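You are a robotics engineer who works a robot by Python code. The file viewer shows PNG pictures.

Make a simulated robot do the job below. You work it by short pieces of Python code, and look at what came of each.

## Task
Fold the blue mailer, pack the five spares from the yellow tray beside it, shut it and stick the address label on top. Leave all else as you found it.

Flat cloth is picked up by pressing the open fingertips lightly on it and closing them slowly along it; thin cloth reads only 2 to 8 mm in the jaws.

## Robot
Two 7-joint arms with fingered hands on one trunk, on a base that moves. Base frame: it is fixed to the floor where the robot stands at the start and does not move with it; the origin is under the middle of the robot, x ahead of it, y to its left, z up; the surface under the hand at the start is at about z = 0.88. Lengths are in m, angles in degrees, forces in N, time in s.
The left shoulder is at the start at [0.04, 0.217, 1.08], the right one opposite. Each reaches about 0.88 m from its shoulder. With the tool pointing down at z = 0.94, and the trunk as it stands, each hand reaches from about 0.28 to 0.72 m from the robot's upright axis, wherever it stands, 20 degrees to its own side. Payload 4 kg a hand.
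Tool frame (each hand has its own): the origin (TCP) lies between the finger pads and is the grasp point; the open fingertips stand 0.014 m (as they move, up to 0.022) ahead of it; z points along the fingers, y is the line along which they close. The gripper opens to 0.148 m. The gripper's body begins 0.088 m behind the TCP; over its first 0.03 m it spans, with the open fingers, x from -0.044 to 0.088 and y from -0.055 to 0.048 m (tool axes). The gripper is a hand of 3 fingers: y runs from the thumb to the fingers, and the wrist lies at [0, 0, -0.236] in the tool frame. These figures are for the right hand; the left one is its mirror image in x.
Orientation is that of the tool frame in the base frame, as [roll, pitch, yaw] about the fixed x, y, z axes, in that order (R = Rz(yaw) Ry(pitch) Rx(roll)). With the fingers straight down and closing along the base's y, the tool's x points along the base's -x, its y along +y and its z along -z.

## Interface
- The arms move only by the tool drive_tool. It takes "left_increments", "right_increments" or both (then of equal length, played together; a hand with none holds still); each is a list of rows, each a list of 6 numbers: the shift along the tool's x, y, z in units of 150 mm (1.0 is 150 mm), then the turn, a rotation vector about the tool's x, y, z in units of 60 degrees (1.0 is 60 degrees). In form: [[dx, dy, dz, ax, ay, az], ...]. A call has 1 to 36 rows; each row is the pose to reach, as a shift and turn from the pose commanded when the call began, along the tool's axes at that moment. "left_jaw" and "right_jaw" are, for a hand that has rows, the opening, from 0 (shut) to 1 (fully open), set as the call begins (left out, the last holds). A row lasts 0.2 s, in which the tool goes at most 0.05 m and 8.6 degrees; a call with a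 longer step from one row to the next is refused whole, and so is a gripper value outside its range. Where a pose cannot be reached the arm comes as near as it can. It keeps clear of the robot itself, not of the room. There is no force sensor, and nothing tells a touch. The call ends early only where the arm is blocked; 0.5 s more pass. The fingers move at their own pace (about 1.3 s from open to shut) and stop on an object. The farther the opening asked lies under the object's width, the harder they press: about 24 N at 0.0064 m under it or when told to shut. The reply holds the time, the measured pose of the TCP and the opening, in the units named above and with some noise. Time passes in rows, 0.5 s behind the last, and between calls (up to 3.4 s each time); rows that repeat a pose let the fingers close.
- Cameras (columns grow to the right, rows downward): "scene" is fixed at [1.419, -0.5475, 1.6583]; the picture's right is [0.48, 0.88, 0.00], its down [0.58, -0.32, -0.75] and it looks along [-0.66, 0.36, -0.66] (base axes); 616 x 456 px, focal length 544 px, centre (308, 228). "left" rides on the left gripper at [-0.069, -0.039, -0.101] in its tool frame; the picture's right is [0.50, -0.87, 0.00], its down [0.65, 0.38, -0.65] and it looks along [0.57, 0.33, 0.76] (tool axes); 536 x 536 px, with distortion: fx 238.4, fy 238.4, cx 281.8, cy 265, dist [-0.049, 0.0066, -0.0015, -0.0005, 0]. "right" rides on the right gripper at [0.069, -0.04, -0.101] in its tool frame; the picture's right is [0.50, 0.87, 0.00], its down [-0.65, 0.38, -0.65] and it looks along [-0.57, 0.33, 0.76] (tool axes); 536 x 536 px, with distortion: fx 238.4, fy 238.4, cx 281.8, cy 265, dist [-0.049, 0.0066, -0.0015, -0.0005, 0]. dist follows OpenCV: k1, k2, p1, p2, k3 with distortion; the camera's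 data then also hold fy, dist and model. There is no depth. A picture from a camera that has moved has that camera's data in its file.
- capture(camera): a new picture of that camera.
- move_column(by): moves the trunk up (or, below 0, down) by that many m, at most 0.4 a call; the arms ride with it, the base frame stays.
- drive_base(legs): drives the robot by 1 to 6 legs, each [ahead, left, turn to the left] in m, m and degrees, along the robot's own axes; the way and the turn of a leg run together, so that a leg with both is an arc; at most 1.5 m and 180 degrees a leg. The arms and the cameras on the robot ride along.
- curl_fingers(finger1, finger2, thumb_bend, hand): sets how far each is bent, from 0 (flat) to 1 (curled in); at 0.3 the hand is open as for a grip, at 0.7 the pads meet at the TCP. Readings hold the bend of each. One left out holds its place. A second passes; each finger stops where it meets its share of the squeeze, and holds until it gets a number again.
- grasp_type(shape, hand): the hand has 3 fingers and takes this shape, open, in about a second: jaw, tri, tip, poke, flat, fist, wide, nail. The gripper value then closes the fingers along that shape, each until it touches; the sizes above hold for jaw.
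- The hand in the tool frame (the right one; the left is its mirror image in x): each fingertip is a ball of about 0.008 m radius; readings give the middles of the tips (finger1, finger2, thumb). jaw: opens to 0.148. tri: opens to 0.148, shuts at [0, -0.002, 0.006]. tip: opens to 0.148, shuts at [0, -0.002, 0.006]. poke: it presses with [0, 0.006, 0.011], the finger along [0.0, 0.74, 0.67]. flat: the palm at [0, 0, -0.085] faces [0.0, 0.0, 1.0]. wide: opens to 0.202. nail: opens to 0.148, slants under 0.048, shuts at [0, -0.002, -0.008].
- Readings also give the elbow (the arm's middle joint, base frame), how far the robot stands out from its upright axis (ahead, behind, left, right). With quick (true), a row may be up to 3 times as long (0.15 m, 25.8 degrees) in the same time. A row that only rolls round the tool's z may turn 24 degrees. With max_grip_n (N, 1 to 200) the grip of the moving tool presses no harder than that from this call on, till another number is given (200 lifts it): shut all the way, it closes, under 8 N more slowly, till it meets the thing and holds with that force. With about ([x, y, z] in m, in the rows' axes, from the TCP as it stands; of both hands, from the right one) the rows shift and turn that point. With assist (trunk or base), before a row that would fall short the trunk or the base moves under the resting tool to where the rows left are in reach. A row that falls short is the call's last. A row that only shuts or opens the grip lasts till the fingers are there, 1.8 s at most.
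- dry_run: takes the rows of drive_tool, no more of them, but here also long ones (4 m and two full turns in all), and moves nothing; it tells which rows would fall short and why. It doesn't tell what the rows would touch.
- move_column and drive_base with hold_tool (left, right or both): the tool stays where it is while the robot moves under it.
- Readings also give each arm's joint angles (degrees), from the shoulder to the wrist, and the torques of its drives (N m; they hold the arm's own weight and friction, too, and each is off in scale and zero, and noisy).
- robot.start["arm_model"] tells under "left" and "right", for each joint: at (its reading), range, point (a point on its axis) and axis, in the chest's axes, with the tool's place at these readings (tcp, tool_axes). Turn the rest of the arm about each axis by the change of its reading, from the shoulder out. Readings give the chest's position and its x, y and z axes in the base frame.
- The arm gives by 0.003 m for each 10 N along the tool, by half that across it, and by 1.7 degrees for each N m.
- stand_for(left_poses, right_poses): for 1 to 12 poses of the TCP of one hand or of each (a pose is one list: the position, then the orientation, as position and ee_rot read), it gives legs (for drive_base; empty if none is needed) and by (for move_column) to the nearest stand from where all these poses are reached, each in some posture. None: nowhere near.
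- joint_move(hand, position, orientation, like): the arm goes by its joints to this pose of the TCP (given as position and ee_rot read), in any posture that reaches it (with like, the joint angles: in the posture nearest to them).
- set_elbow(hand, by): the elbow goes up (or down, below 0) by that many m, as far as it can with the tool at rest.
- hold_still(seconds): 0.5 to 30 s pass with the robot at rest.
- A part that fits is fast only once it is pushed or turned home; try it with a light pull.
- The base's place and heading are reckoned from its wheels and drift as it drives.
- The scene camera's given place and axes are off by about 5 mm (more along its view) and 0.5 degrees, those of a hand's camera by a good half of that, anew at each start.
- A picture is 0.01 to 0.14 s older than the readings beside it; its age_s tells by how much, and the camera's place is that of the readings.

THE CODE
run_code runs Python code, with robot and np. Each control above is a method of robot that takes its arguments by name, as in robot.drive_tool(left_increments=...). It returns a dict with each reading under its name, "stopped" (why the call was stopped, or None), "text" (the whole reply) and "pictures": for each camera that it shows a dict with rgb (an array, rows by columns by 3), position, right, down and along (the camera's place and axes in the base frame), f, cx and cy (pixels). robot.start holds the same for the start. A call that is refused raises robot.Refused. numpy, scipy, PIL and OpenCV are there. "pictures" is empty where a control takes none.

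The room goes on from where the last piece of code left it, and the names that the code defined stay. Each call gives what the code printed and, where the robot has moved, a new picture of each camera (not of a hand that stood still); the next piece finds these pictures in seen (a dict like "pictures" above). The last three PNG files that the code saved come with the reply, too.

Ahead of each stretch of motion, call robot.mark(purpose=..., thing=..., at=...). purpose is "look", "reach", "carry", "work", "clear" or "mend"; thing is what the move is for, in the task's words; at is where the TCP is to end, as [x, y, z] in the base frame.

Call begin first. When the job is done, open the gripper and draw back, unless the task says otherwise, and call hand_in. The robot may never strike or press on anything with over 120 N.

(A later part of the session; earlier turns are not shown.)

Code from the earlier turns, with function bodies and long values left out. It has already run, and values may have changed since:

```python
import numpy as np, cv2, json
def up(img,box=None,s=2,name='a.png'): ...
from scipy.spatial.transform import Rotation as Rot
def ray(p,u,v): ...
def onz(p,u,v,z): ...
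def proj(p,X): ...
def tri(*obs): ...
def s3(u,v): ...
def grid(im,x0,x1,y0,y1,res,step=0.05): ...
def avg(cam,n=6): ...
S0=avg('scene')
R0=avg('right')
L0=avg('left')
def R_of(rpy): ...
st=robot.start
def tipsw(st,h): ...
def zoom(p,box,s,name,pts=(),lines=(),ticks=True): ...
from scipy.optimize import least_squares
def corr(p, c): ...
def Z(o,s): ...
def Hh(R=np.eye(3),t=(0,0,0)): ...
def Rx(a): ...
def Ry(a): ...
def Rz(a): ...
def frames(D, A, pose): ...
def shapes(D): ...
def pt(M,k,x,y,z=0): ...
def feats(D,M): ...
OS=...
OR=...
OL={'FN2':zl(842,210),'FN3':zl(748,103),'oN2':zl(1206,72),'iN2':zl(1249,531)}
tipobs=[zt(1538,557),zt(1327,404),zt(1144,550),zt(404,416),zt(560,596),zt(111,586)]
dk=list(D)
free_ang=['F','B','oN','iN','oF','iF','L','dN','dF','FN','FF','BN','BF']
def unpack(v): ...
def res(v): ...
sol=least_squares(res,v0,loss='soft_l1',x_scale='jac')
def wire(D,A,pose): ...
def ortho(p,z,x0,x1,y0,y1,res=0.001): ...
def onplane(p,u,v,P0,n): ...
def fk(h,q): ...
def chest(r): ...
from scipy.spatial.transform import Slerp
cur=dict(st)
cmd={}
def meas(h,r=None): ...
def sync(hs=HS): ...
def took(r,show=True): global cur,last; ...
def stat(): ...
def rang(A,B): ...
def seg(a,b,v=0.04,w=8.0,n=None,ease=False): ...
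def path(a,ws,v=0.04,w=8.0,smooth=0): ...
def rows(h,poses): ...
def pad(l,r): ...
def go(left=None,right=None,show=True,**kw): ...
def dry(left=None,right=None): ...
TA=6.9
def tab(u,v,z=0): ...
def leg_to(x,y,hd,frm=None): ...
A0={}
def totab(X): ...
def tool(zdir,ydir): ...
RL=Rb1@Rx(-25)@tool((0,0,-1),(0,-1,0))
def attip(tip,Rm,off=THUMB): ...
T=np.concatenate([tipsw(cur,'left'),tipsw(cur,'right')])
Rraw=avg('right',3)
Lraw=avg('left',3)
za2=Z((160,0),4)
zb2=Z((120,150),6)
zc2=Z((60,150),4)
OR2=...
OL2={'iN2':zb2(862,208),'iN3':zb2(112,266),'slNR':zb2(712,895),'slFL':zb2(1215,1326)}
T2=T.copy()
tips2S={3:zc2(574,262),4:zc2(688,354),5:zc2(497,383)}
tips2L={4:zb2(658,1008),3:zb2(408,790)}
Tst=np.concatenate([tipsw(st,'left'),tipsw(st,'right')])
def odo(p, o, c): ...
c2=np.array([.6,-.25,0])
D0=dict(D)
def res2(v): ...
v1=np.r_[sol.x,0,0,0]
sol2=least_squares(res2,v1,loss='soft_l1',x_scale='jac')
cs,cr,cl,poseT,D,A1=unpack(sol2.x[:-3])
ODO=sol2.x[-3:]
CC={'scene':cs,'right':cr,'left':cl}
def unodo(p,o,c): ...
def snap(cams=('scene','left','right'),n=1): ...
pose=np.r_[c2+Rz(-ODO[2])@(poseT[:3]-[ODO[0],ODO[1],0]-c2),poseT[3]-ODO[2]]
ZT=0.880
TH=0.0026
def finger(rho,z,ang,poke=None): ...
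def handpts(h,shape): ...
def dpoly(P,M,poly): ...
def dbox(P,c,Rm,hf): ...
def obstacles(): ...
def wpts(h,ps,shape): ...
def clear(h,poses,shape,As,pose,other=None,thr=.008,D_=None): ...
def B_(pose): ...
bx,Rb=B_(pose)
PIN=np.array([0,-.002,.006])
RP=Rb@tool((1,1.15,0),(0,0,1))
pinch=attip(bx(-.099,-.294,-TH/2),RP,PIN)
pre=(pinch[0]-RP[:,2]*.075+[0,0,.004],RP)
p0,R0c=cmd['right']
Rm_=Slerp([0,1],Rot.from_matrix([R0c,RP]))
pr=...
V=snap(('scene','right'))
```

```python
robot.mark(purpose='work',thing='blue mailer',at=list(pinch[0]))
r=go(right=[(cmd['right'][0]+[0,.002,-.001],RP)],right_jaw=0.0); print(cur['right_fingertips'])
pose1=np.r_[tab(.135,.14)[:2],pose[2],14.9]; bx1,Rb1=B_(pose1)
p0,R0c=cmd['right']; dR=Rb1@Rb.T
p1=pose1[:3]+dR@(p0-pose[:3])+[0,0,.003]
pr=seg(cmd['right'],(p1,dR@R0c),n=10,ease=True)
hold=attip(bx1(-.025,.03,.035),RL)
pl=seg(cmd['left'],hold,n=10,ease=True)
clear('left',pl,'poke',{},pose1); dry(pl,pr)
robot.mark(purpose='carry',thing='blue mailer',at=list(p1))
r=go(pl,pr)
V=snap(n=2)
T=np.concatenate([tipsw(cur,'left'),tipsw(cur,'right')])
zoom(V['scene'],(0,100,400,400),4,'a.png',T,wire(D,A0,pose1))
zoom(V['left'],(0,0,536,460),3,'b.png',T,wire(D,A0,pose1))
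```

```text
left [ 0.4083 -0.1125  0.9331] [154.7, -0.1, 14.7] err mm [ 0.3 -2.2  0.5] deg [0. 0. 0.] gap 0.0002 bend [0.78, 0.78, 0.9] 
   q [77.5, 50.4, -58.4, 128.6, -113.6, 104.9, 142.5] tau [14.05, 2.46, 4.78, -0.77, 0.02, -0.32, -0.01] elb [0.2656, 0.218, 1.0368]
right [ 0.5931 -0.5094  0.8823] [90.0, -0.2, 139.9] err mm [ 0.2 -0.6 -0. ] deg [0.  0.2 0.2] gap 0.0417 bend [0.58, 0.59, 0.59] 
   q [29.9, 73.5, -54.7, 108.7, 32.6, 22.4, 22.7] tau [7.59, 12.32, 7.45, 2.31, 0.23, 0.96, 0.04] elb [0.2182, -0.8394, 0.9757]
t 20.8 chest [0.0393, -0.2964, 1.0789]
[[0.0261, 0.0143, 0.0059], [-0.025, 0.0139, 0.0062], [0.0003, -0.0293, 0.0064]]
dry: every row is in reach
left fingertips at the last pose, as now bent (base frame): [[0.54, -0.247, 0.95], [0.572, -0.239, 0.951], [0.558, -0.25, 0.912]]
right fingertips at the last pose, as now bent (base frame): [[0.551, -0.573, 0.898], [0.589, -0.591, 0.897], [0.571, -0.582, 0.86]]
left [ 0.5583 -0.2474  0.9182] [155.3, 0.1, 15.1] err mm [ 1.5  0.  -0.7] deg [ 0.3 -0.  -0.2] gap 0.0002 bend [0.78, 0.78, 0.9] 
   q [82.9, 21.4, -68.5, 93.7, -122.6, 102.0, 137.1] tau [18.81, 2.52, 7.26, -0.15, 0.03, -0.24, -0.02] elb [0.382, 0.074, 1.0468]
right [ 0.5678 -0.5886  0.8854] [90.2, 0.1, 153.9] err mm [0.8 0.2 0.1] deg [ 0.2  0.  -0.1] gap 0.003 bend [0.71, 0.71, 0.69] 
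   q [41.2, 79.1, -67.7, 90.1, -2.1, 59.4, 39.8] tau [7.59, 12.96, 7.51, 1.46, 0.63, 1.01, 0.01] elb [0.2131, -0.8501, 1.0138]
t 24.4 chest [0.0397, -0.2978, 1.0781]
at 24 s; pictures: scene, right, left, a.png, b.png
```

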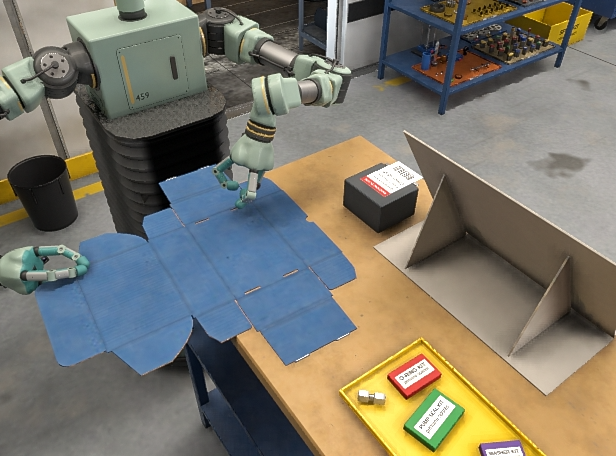

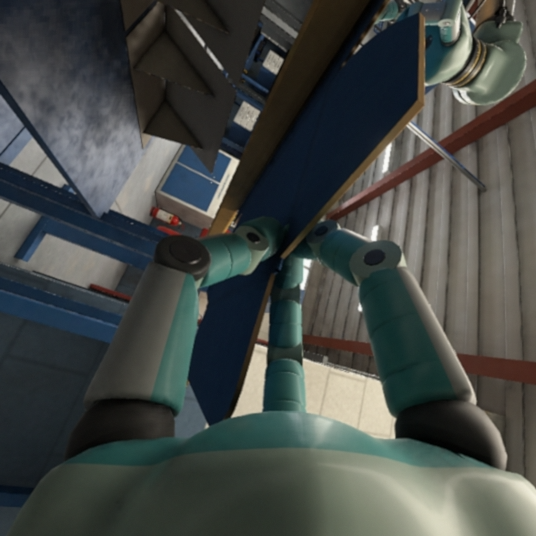

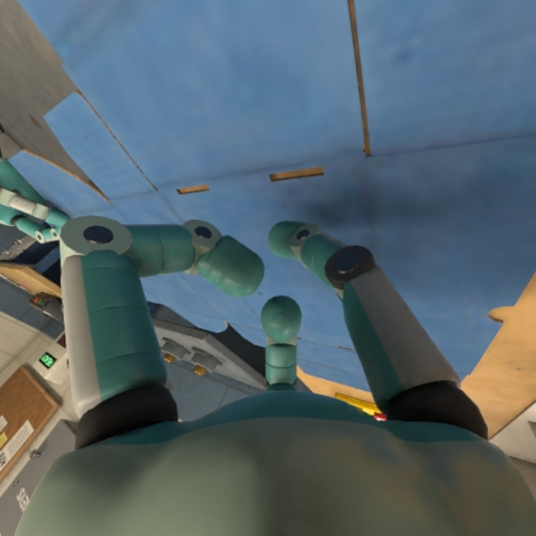

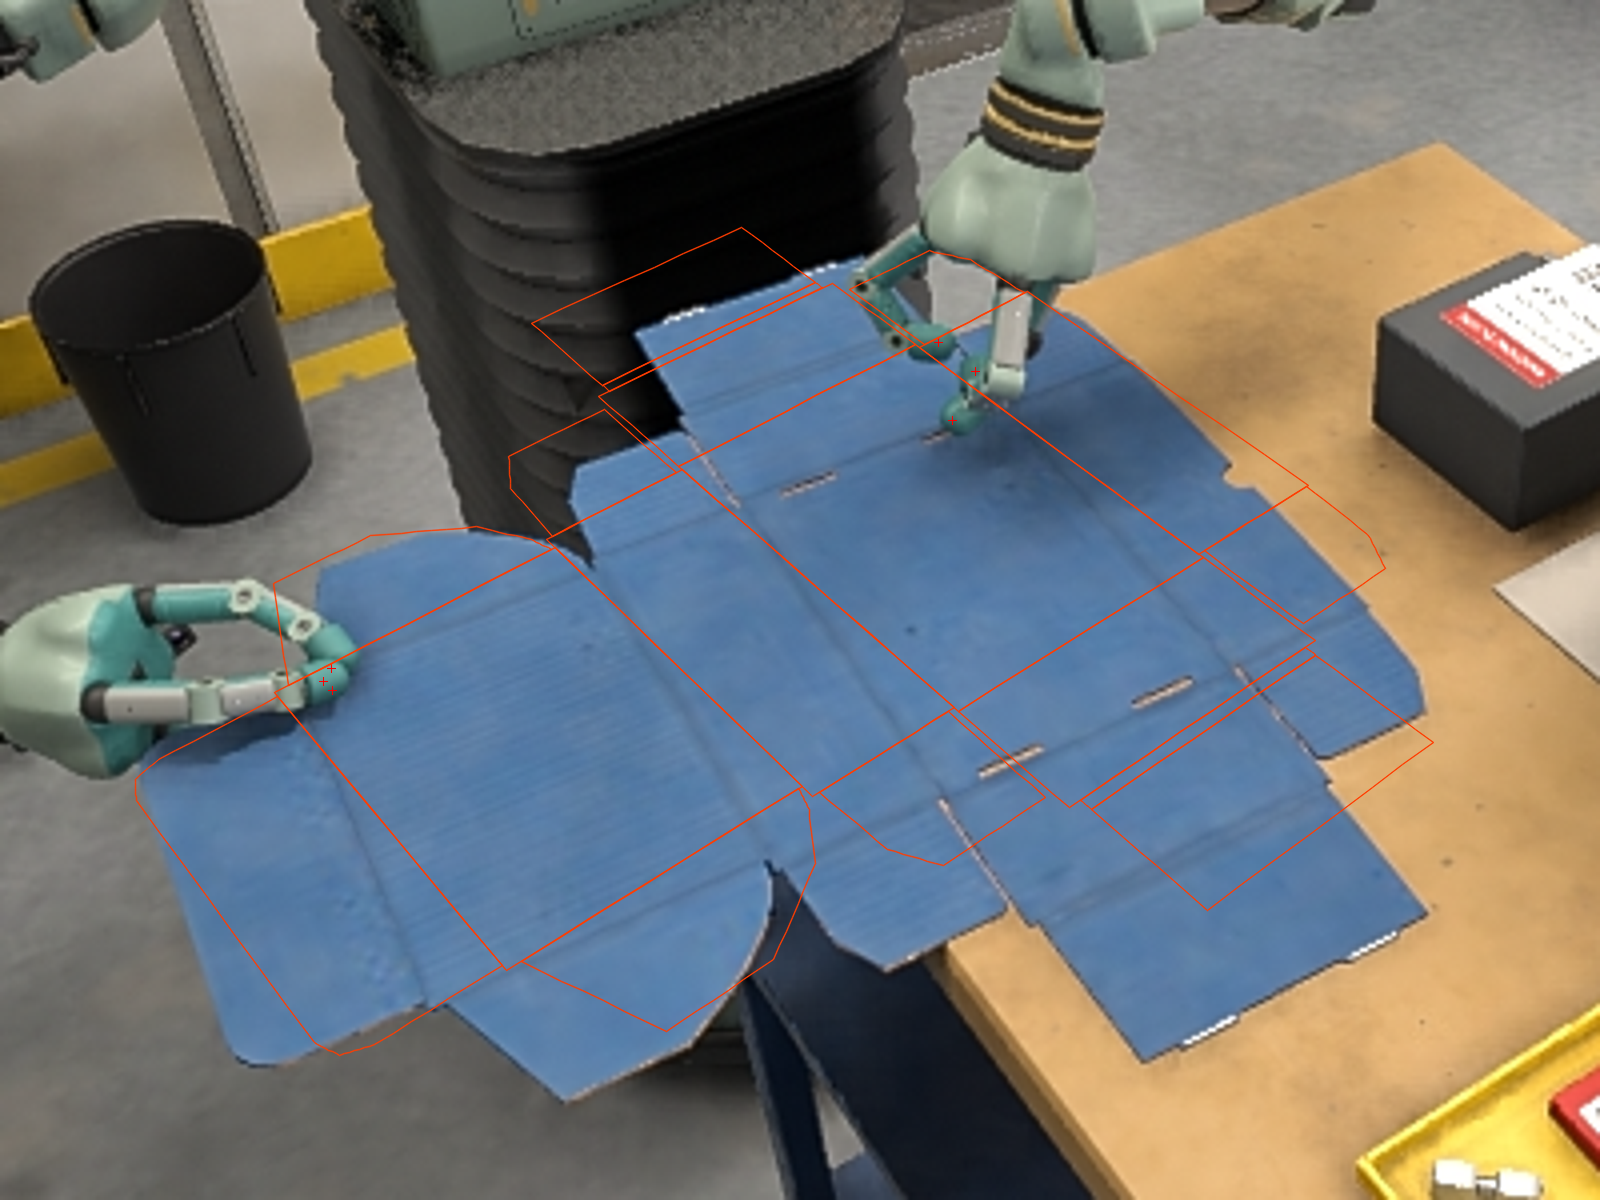

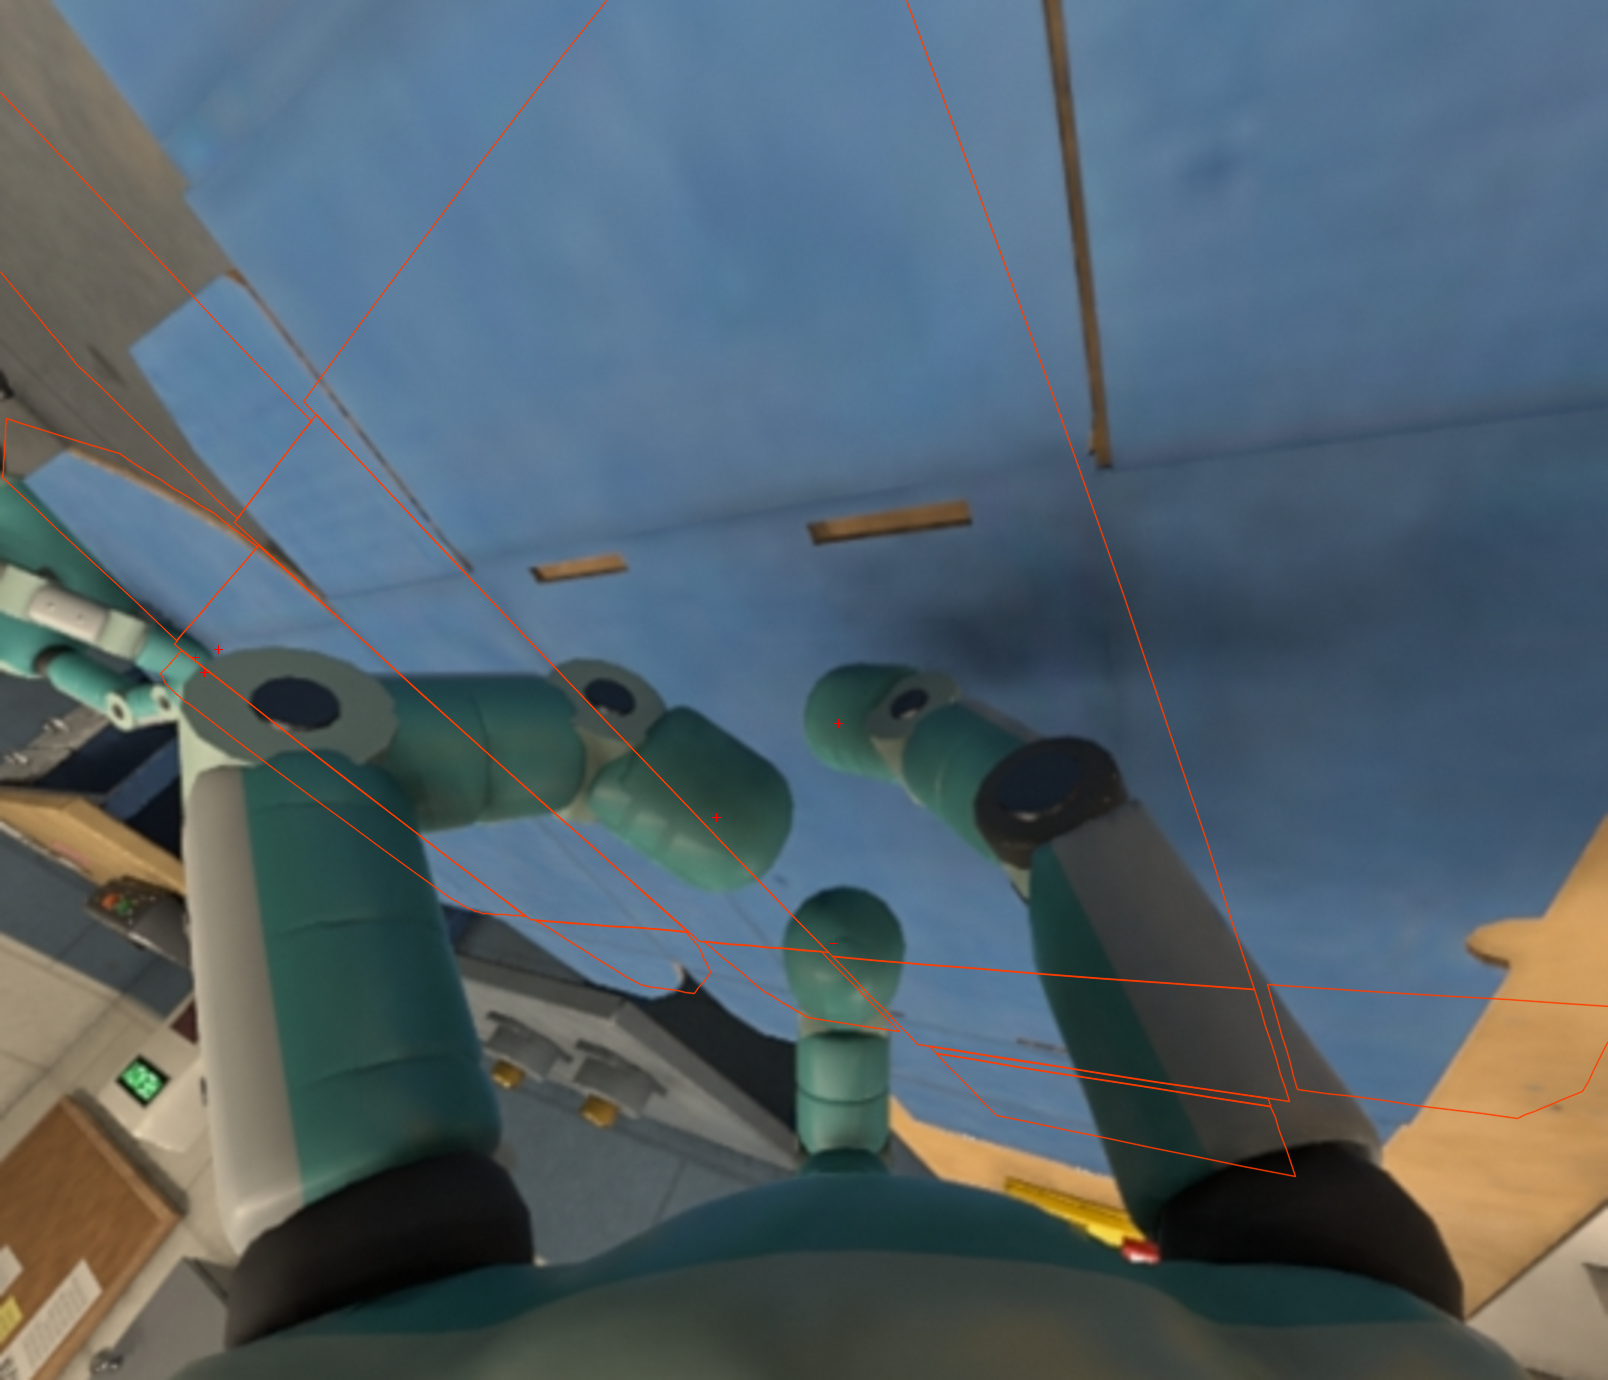

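```python
def fit(V,obs,free,A,pose,prior=None,ret=False):
    # obs: {cam:{feature:(u,v)}}, free: names of angles and of x,y,z,yaw
    pk={'x':0,'y':1,'z':2,'yaw':3}
    def un(v):
        a=dict(A);p=np.array(pose,float)
        for k,x in zip(free,v):
            if k in pk:p[pk[k]]=x
            else:a[k]=x
        return a,p
    v0=np.array([pose[pk[k]] if k in pk else A.get(k,0.) for k in free],float)
    sc=np.array([.05 if k in'xyz' else 60 for k in free])
    def f(v):
        a,p=un(v);F=feats(D,frames(D,a,p));r=[]
        for c,O in obs.items():
            if O:
                X=np.array([F[k] for k in O]);dist=np.linalg.norm(X-V[c]['position'],axis=1)[:,None]
                r+=list(((proj(V[c],X)-np.array(list(O.values())))/np.hypot(.6,.0012*V[c]['f']/dist)).ravel())
        return np.r_[r,(v-v0)/sc]
    s=least_squares(f,v0,x_scale=sc,loss='soft_l1');a,p=un(s.x)
    sd=np.sqrt(np.diag(np.linalg.inv(s.jac.T@s.jac)))
    print('fit',{k:(round(float(x),4 if k in'xyz' else 1),round(float(e),4 if k in'xyz' else 1)) for k,x,e in zip(free,s.x,sd)},'rms',np.sqrt(np.mean(s.fun**2)).round(2),'table',totab(p[:3]))
    return a,p
def show(V,cam,box,s,name,A=None,pose_=None):
    T=np.concatenate([tipsw(cur,'left'),tipsw(cur,'right')])
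    zoom(V[cam],box,s,name,T[(T-V[cam]['position'])@V[cam]['along']>.02],wire(D,A,pose_) if A is not None else ())
    return Z(box[:2],s)
zs=Z((0,100),4);z3=Z((0,0),3)
A,pose=fit(V,{'scene':{'iN3':zs(636,331),'iF2':zs(1144,1062),'iF3':zs(1429,913),'slNR':zs(808,484),'slFR':zs(1010,761),'slFL':zs(1163,692),'FF2':zs(1425,713),'BF2':zs(886,969),'dF4':zs(567,1101)},'left':{'slNR':z3(580,568),'slNL':z3(889,522)}},['x','y','yaw'],{},pose1)
bx,Rb=B_(pose); M=frames(D,A,pose)
Hh_=Hh(*meas('right')[::-1]); G=np.linalg.inv(M['L'])@Hh_; print('hand in lid frame\n',G,(G@np.r_[PIN,1]))
```

```text
fit {'x': (0.6528, 0.0007), 'y': (-0.2779, 0.0006), 'yaw': (3.8, 0.1)} rms 0.54 table [0.1969 0.1304 0.8826]
hand in lid frame
 [[ 0.867  -0.0002 -0.4984  0.1054]
 [-0.4984 -0.0039 -0.8669  0.1418]
 [-0.0017  1.     -0.0035  0.0028]
 [ 0.      0.      0.      1.    ]] [0.1024 0.1366 0.0008 1.    ]
at 24 s; pictures: none, as the robot has not moved
```

```python
def tobox(X): return Rb.T@(np.asarray(X)-pose[:3])
for q in((1548,917),(1505,967),(1467,942)): print(tobox(onz(V['left'],*z3(*q),pose[2])))
for q in((1229,466),(1224,481),(1238,489),(1256,487)): print(tobox(onz(V['scene'],*zs(*q),pose[2])))
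print(cur['left_fingertips'])
THUMB=np.array(cur['left_fingertips'][2])
RV=Rb@tool((0,0,-1),(0,-1,0))
sync(['left'])
pl=path(cmd['left'],[attip(bx(-.02,.13,.035),RV),attip(bx(.004,.159,.02),RV,)+(.02,),attip(bx(.004,.159,.0055),RV)+(.008,)],smooth=1)
pv=meas('right')[0]+meas('right')[1]@PIN
def about(ps,c,ang): return (c+Rz(ang)@(ps[0]-c),Rz(ang)@ps[1])
clear('left',pl,'poke',{},pose); dry(pl)
print(totab(about((pose[:3],Rb),pv,11.5)[0]))
```

```text
[-0.0081  0.1624  0.    ]
[0.014  0.1603 0.    ]
[0.0051 0.1511 0.    ]
[-0.0108  0.1587  0.    ]
[-0.0017  0.1498  0.    ]
[0.0078 0.1527 0.    ]
[0.0115 0.1618 0.    ]
[[-0.0174, 0.009, -0.0319], [0.0154, 0.0097, -0.0313], [0.0003, 0.0002, 0.0066]]
   left ('thumb', 'F') min -4.3 mm at 8 rows 7 - 8
   left ('thumb', 'table') min -1.7 mm at 8 rows 7 - 8
dry: every row is in reach
left fingertips at the last pose, as now bent (base frame): [[0.629, -0.124, 0.923], [0.662, -0.123, 0.923], [0.645, -0.114, 0.885]]
[0.1361 0.1481 0.8826]
at 24 s; pictures: scene
```

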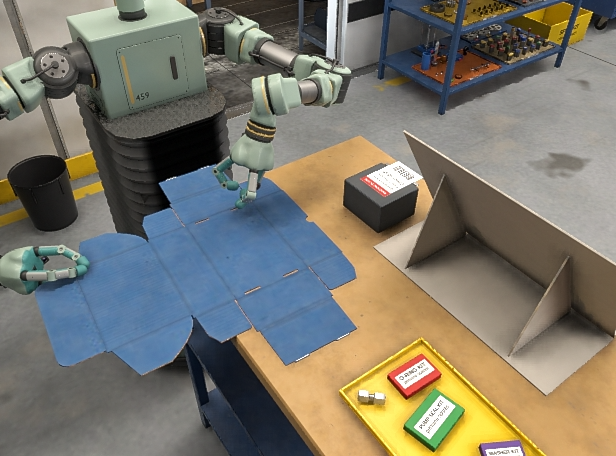

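```python
pl=path(cmd['left'],[attip(bx(-.02,.13,.035),RV),attip(bx(.002,.1595,.02),RV,)+(.02,),attip(bx(.002,.159,.0055),RV)+(.008,)],smooth=1)
robot.mark(purpose='reach',thing='blue mailer',at=list(pl[-1][0]))
r=go(pl); print(tobox(tipsw(cur,'left')[2]))
V=snap(('left',)); show(V,'left',(150,130,450,400),4,'b.png',{},pose)
```

```text
left [ 0.6433 -0.1135  0.8947] [179.7, 0.0, 3.9] err mm [-0.7  0.7  2.9] deg [-0.3  0.  -0.1] gap 0.0002 bend [0.78, 0.78, 0.9] 
   q [96.3, 14.4, -92.3, 57.4, -121.4, 112.9, 93.0] tau [17.69, -1.1, 4.07, -0.92, 0.0, -0.35, 0.04] elb [0.3966, 0.0277, 1.1156]
right [ 0.568  -0.5887  0.884 ] [90.2, 0.1, 153.9] err mm [ 1.   0.1 -1.3] deg [ 0.2  0.  -0.1] gap 0.003 bend [0.71, 0.71, 0.69] 
   q [41.1, 79.1, -67.7, 90.1, -2.1, 59.4, 39.8] tau [7.85, 12.75, 7.42, 0.75, 0.55, 1.11, 0.08] elb [0.2136, -0.8499, 1.014]
t 26.4 chest [0.04, -0.2965, 1.0787]
[0.0023 0.163  0.0067]
at 26 s; pictures: scene, left, b.png
```

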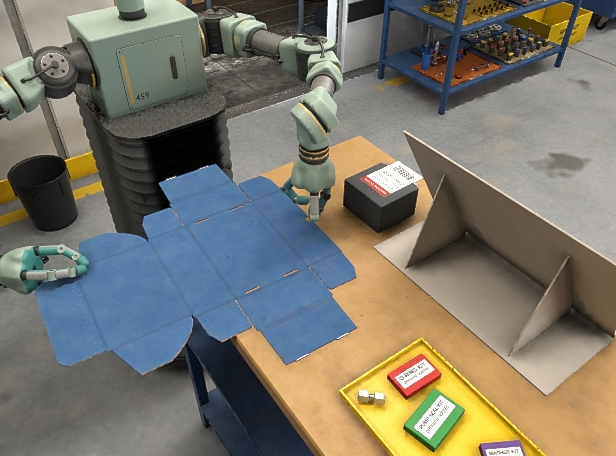

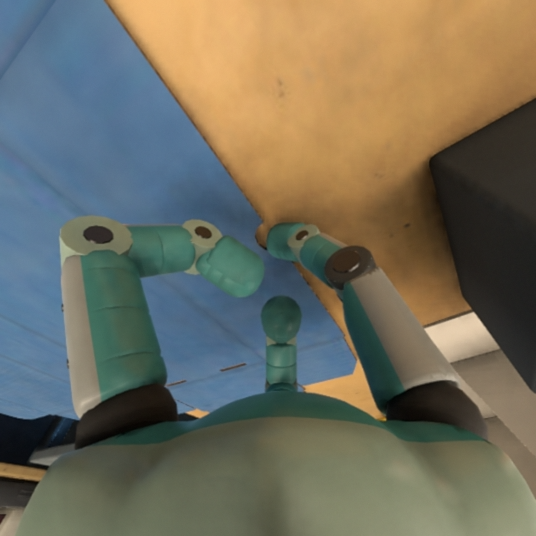

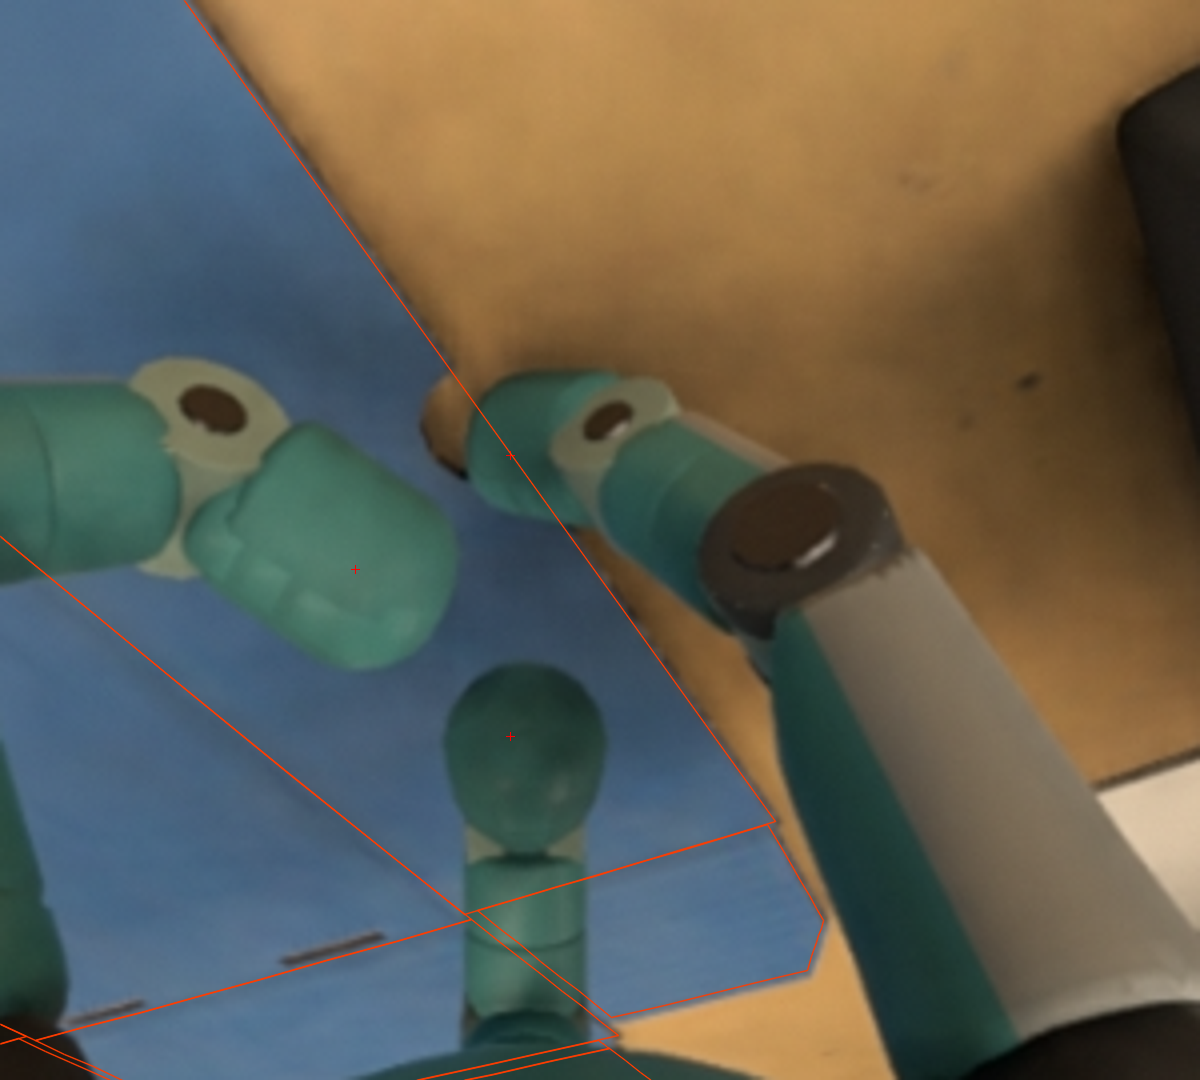

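```python
s0=(cmd['left'][0]+Rb@[-.003,-.007,.001],cmd['left'][1])
pl=[s0]+[about(s0,pv,11.5*(s*s*(3-2*s))) for s in np.linspace(0,1,9)[1:]]
robot.mark(purpose='carry',thing='blue mailer',at=list(pl[-1][0]))
r=go(pl)
V=snap(('scene','left'),2)
q=about((pose[:3],Rb),pv,11.3); pose=np.r_[q[0],pose[3]+11.3]; bx,Rb=B_(pose)
zs=show(V,'scene',(0,130,400,400),4,'a.png',{},pose); zl=show(V,'left',(0,0,536,420),3,'b.png',{},pose)
```

```text
left [ 0.5493 -0.1163  0.895 ] [179.6, -0.4, 15.3] err mm [1.4 0.2 2.2] deg [-0.4  0.4 -0. ] gap 0.0002 bend [0.78, 0.78, 0.9] 
   q [94.6, 26.9, -87.2, 90.6, -124.5, 115.6, 123.7] tau [17.37, 0.14, 4.82, -0.66, 0.33, 0.7, 0.11] elb [0.363, 0.1038, 1.1103]
right [ 0.5685 -0.5887  0.8837] [90.1, 0.1, 154.0] err mm [ 1.5  0.1 -1.6] deg [ 0.1  0.1 -0.1] gap 0.003 bend [0.71, 0.71, 0.69] 
   q [41.3, 79.0, -67.8, 89.8, -2.5, 59.8, 39.9] tau [7.5, 13.0, 7.38, 1.5, 0.75, 0.74, 0.02] elb [0.2177, -0.8498, 1.0153]
t 28.8 chest [0.0404, -0.2966, 1.0786]
at 29 s; pictures: scene, left, a.png, b.png
```

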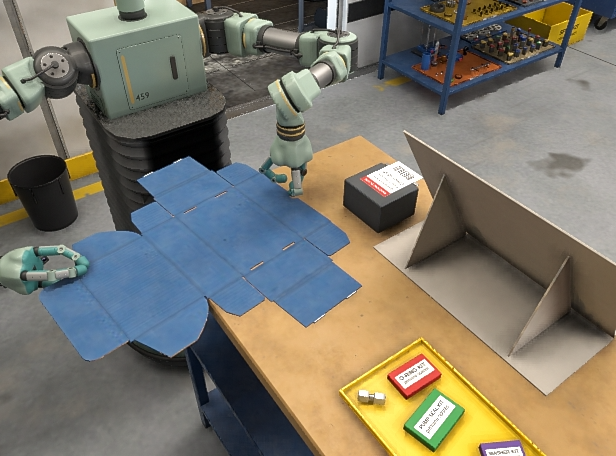

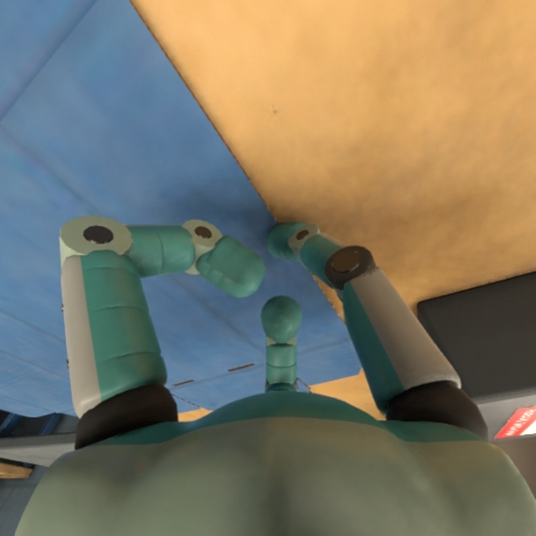

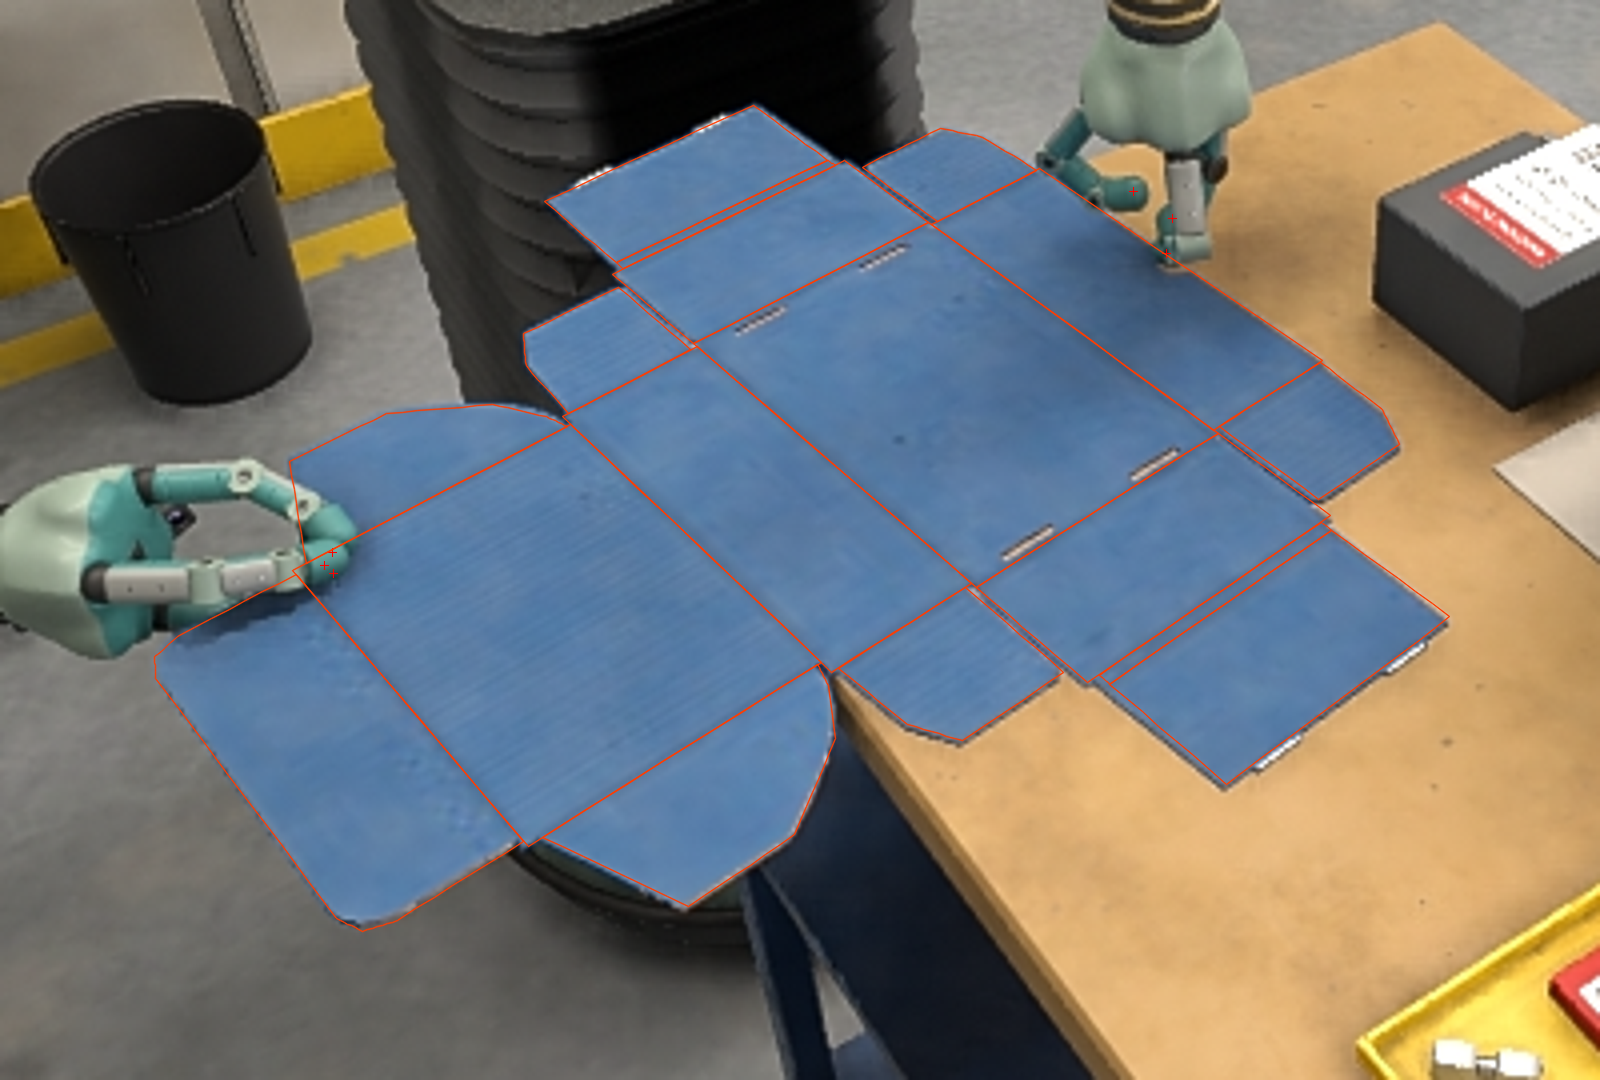

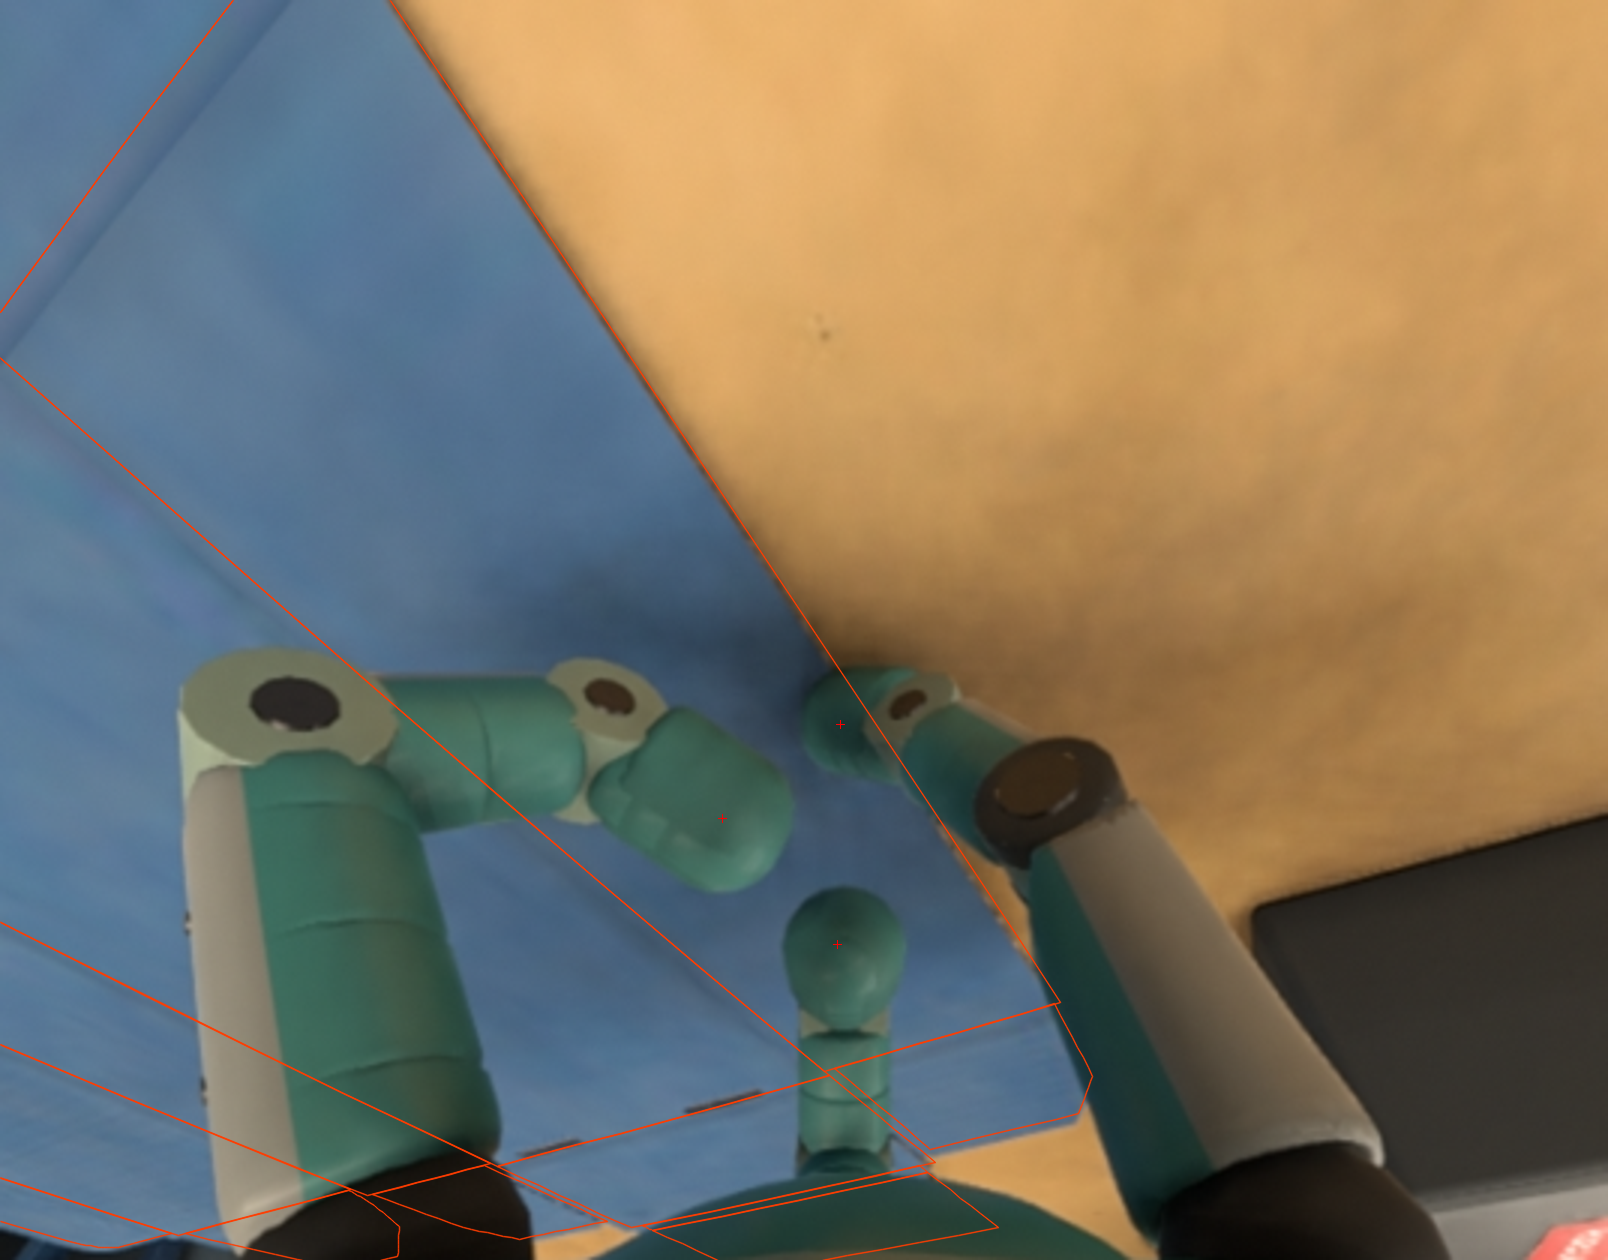

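```python
pose=pose+[.0005,-.0005,0,0]; bx,Rb=B_(pose)
M=frames(D,{},pose); cmdH=Hh(cmd['right'][1],cmd['right'][0]-[0,0,.0015]); G=np.linalg.inv(M['L'])@cmdH; print(G)
def lidpose(b,l):
    Hm=frames(D,{'B':b,'L':l},pose)['L']@G; return (Hm[:3,3],Hm[:3,:3])
RH=Rb@Rx(-15)@tool((0,0,-1),(0,-1,0))
pl=path(cmd['left'],[(cmd['left'][0]+Rb@[.003,-.005,.02],None),attip(bx(0,.04,.028),RH),attip(bx(0,.035,.005),RH)+(.01,)],smooth=1)
angs=[95*(s*s*(3-2*s)) for s in np.linspace(0,1,19)[1:]]
pr=[lidpose(b,0) for b in angs]
clear('left',[pl[-1]]*len(angs),'poke',[{'B':b} for b in angs],pose,('right',pr,0.))
robot.mark(purpose='reach',thing='blue mailer',at=list(pl[-1][0]))
r=go(pl)
dry(right=pr)
```

```text
[[ 0.7524  0.     -0.6587  0.1075]
 [-0.6587  0.     -0.7524  0.1405]
 [ 0.      1.      0.      0.0012]
 [ 0.      0.      0.      1.    ]]
   left ('thumb', 'base') min -4.8 mm at 0 rows 0 - 17
   left ('thumb', 'table') min -2.2 mm at 0 rows 0 - 17
left [ 0.5816 -0.2277  0.8937] [164.7, -0.2, 15.2] err mm [0.3 1.2 3.8] deg [-0.3  0.2 -0.1] gap 0.0002 bend [0.78, 0.78, 0.92] 
   q [87.4, 17.8, -77.1, 83.9, -123.1, 105.2, 130.7] tau [15.63, -0.65, 3.97, -0.15, -0.01, -0.43, 0.09] elb [0.3943, 0.0496, 1.0719]
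right [ 0.568  -0.5889  0.884 ] [90.2, 0.1, 154.0] err mm [ 1.  -0.1 -1.3] deg [ 0.2  0.1 -0.1] gap 0.003 bend [0.71, 0.71, 0.69] 
   q [41.3, 79.0, -67.8, 89.8, -2.5, 59.8, 39.9] tau [7.36, 11.73, 7.46, 1.22, 0.55, 1.07, 0.14] elb [0.2177, -0.8498, 1.0153]
t 30.8 chest [0.0396, -0.2964, 1.0787]
dry: every row is in reach
right fingertips at the last pose, as now bent (base frame): [[0.503, -0.349, 1.097], [0.51, -0.347, 1.105], [0.51, -0.36, 1.102]]
at 31 s; pictures: scene, left
```

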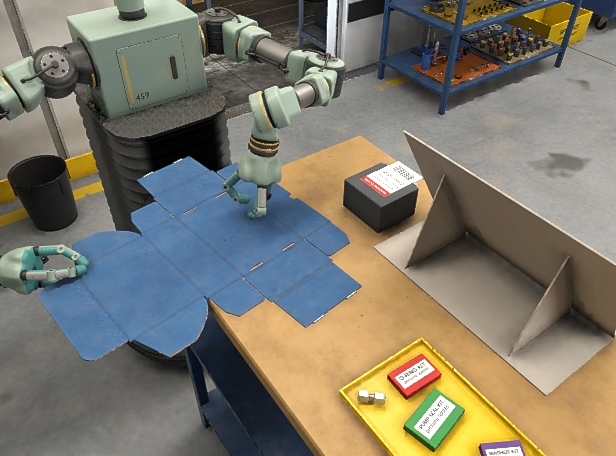

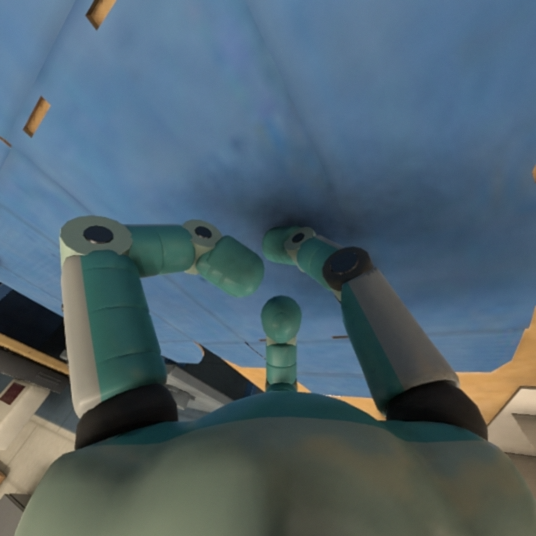

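```python
robot.mark(purpose='work',thing='blue mailer',at=list(pr[-1][0]))
r=go(right=pr)
V=snap(n=1); A={'B':95}
zs=show(V,'scene',(60,30,400,340),4,'a.png',A,pose); zl=show(V,'left',(0,0,536,536),2,'b.png',A,pose); zr=show(V,'right',(0,0,536,536),2,'c.png',A,pose)
```

```text
left [ 0.5809 -0.2302  0.8968] [164.5, -0.3, 15.0] err mm [-0.4 -1.3  6.9] deg [-0.5  0.3  0.2] gap 0.0002 bend [0.78, 0.78, 0.9] 
   q [87.6, 17.6, -76.9, 84.1, -123.0, 105.2, 130.9] tau [12.57, 2.27, 1.6, -0.56, -0.54, 0.59, 0.07] elb [0.394, 0.0493, 1.0714]
right [ 0.5035 -0.353   1.1044] [-173.6, 41.0, -160.5] err mm [-0.   0.5 -0.3] deg [-0.3  0.  -0. ] gap 0.0029 bend [0.71, 0.71, 0.69] 
   q [121.0, 34.0, -80.9, 128.1, -134.9, 118.3, 133.7] tau [11.28, -1.39, 7.17, -2.91, -0.5, -1.01, -0.03] elb [0.3929, -0.6487, 1.2461]
t 35.5 chest [0.0396, -0.2958, 1.0775]
at 35 s; pictures: scene, right, left, a.png, b.png, c.png
```

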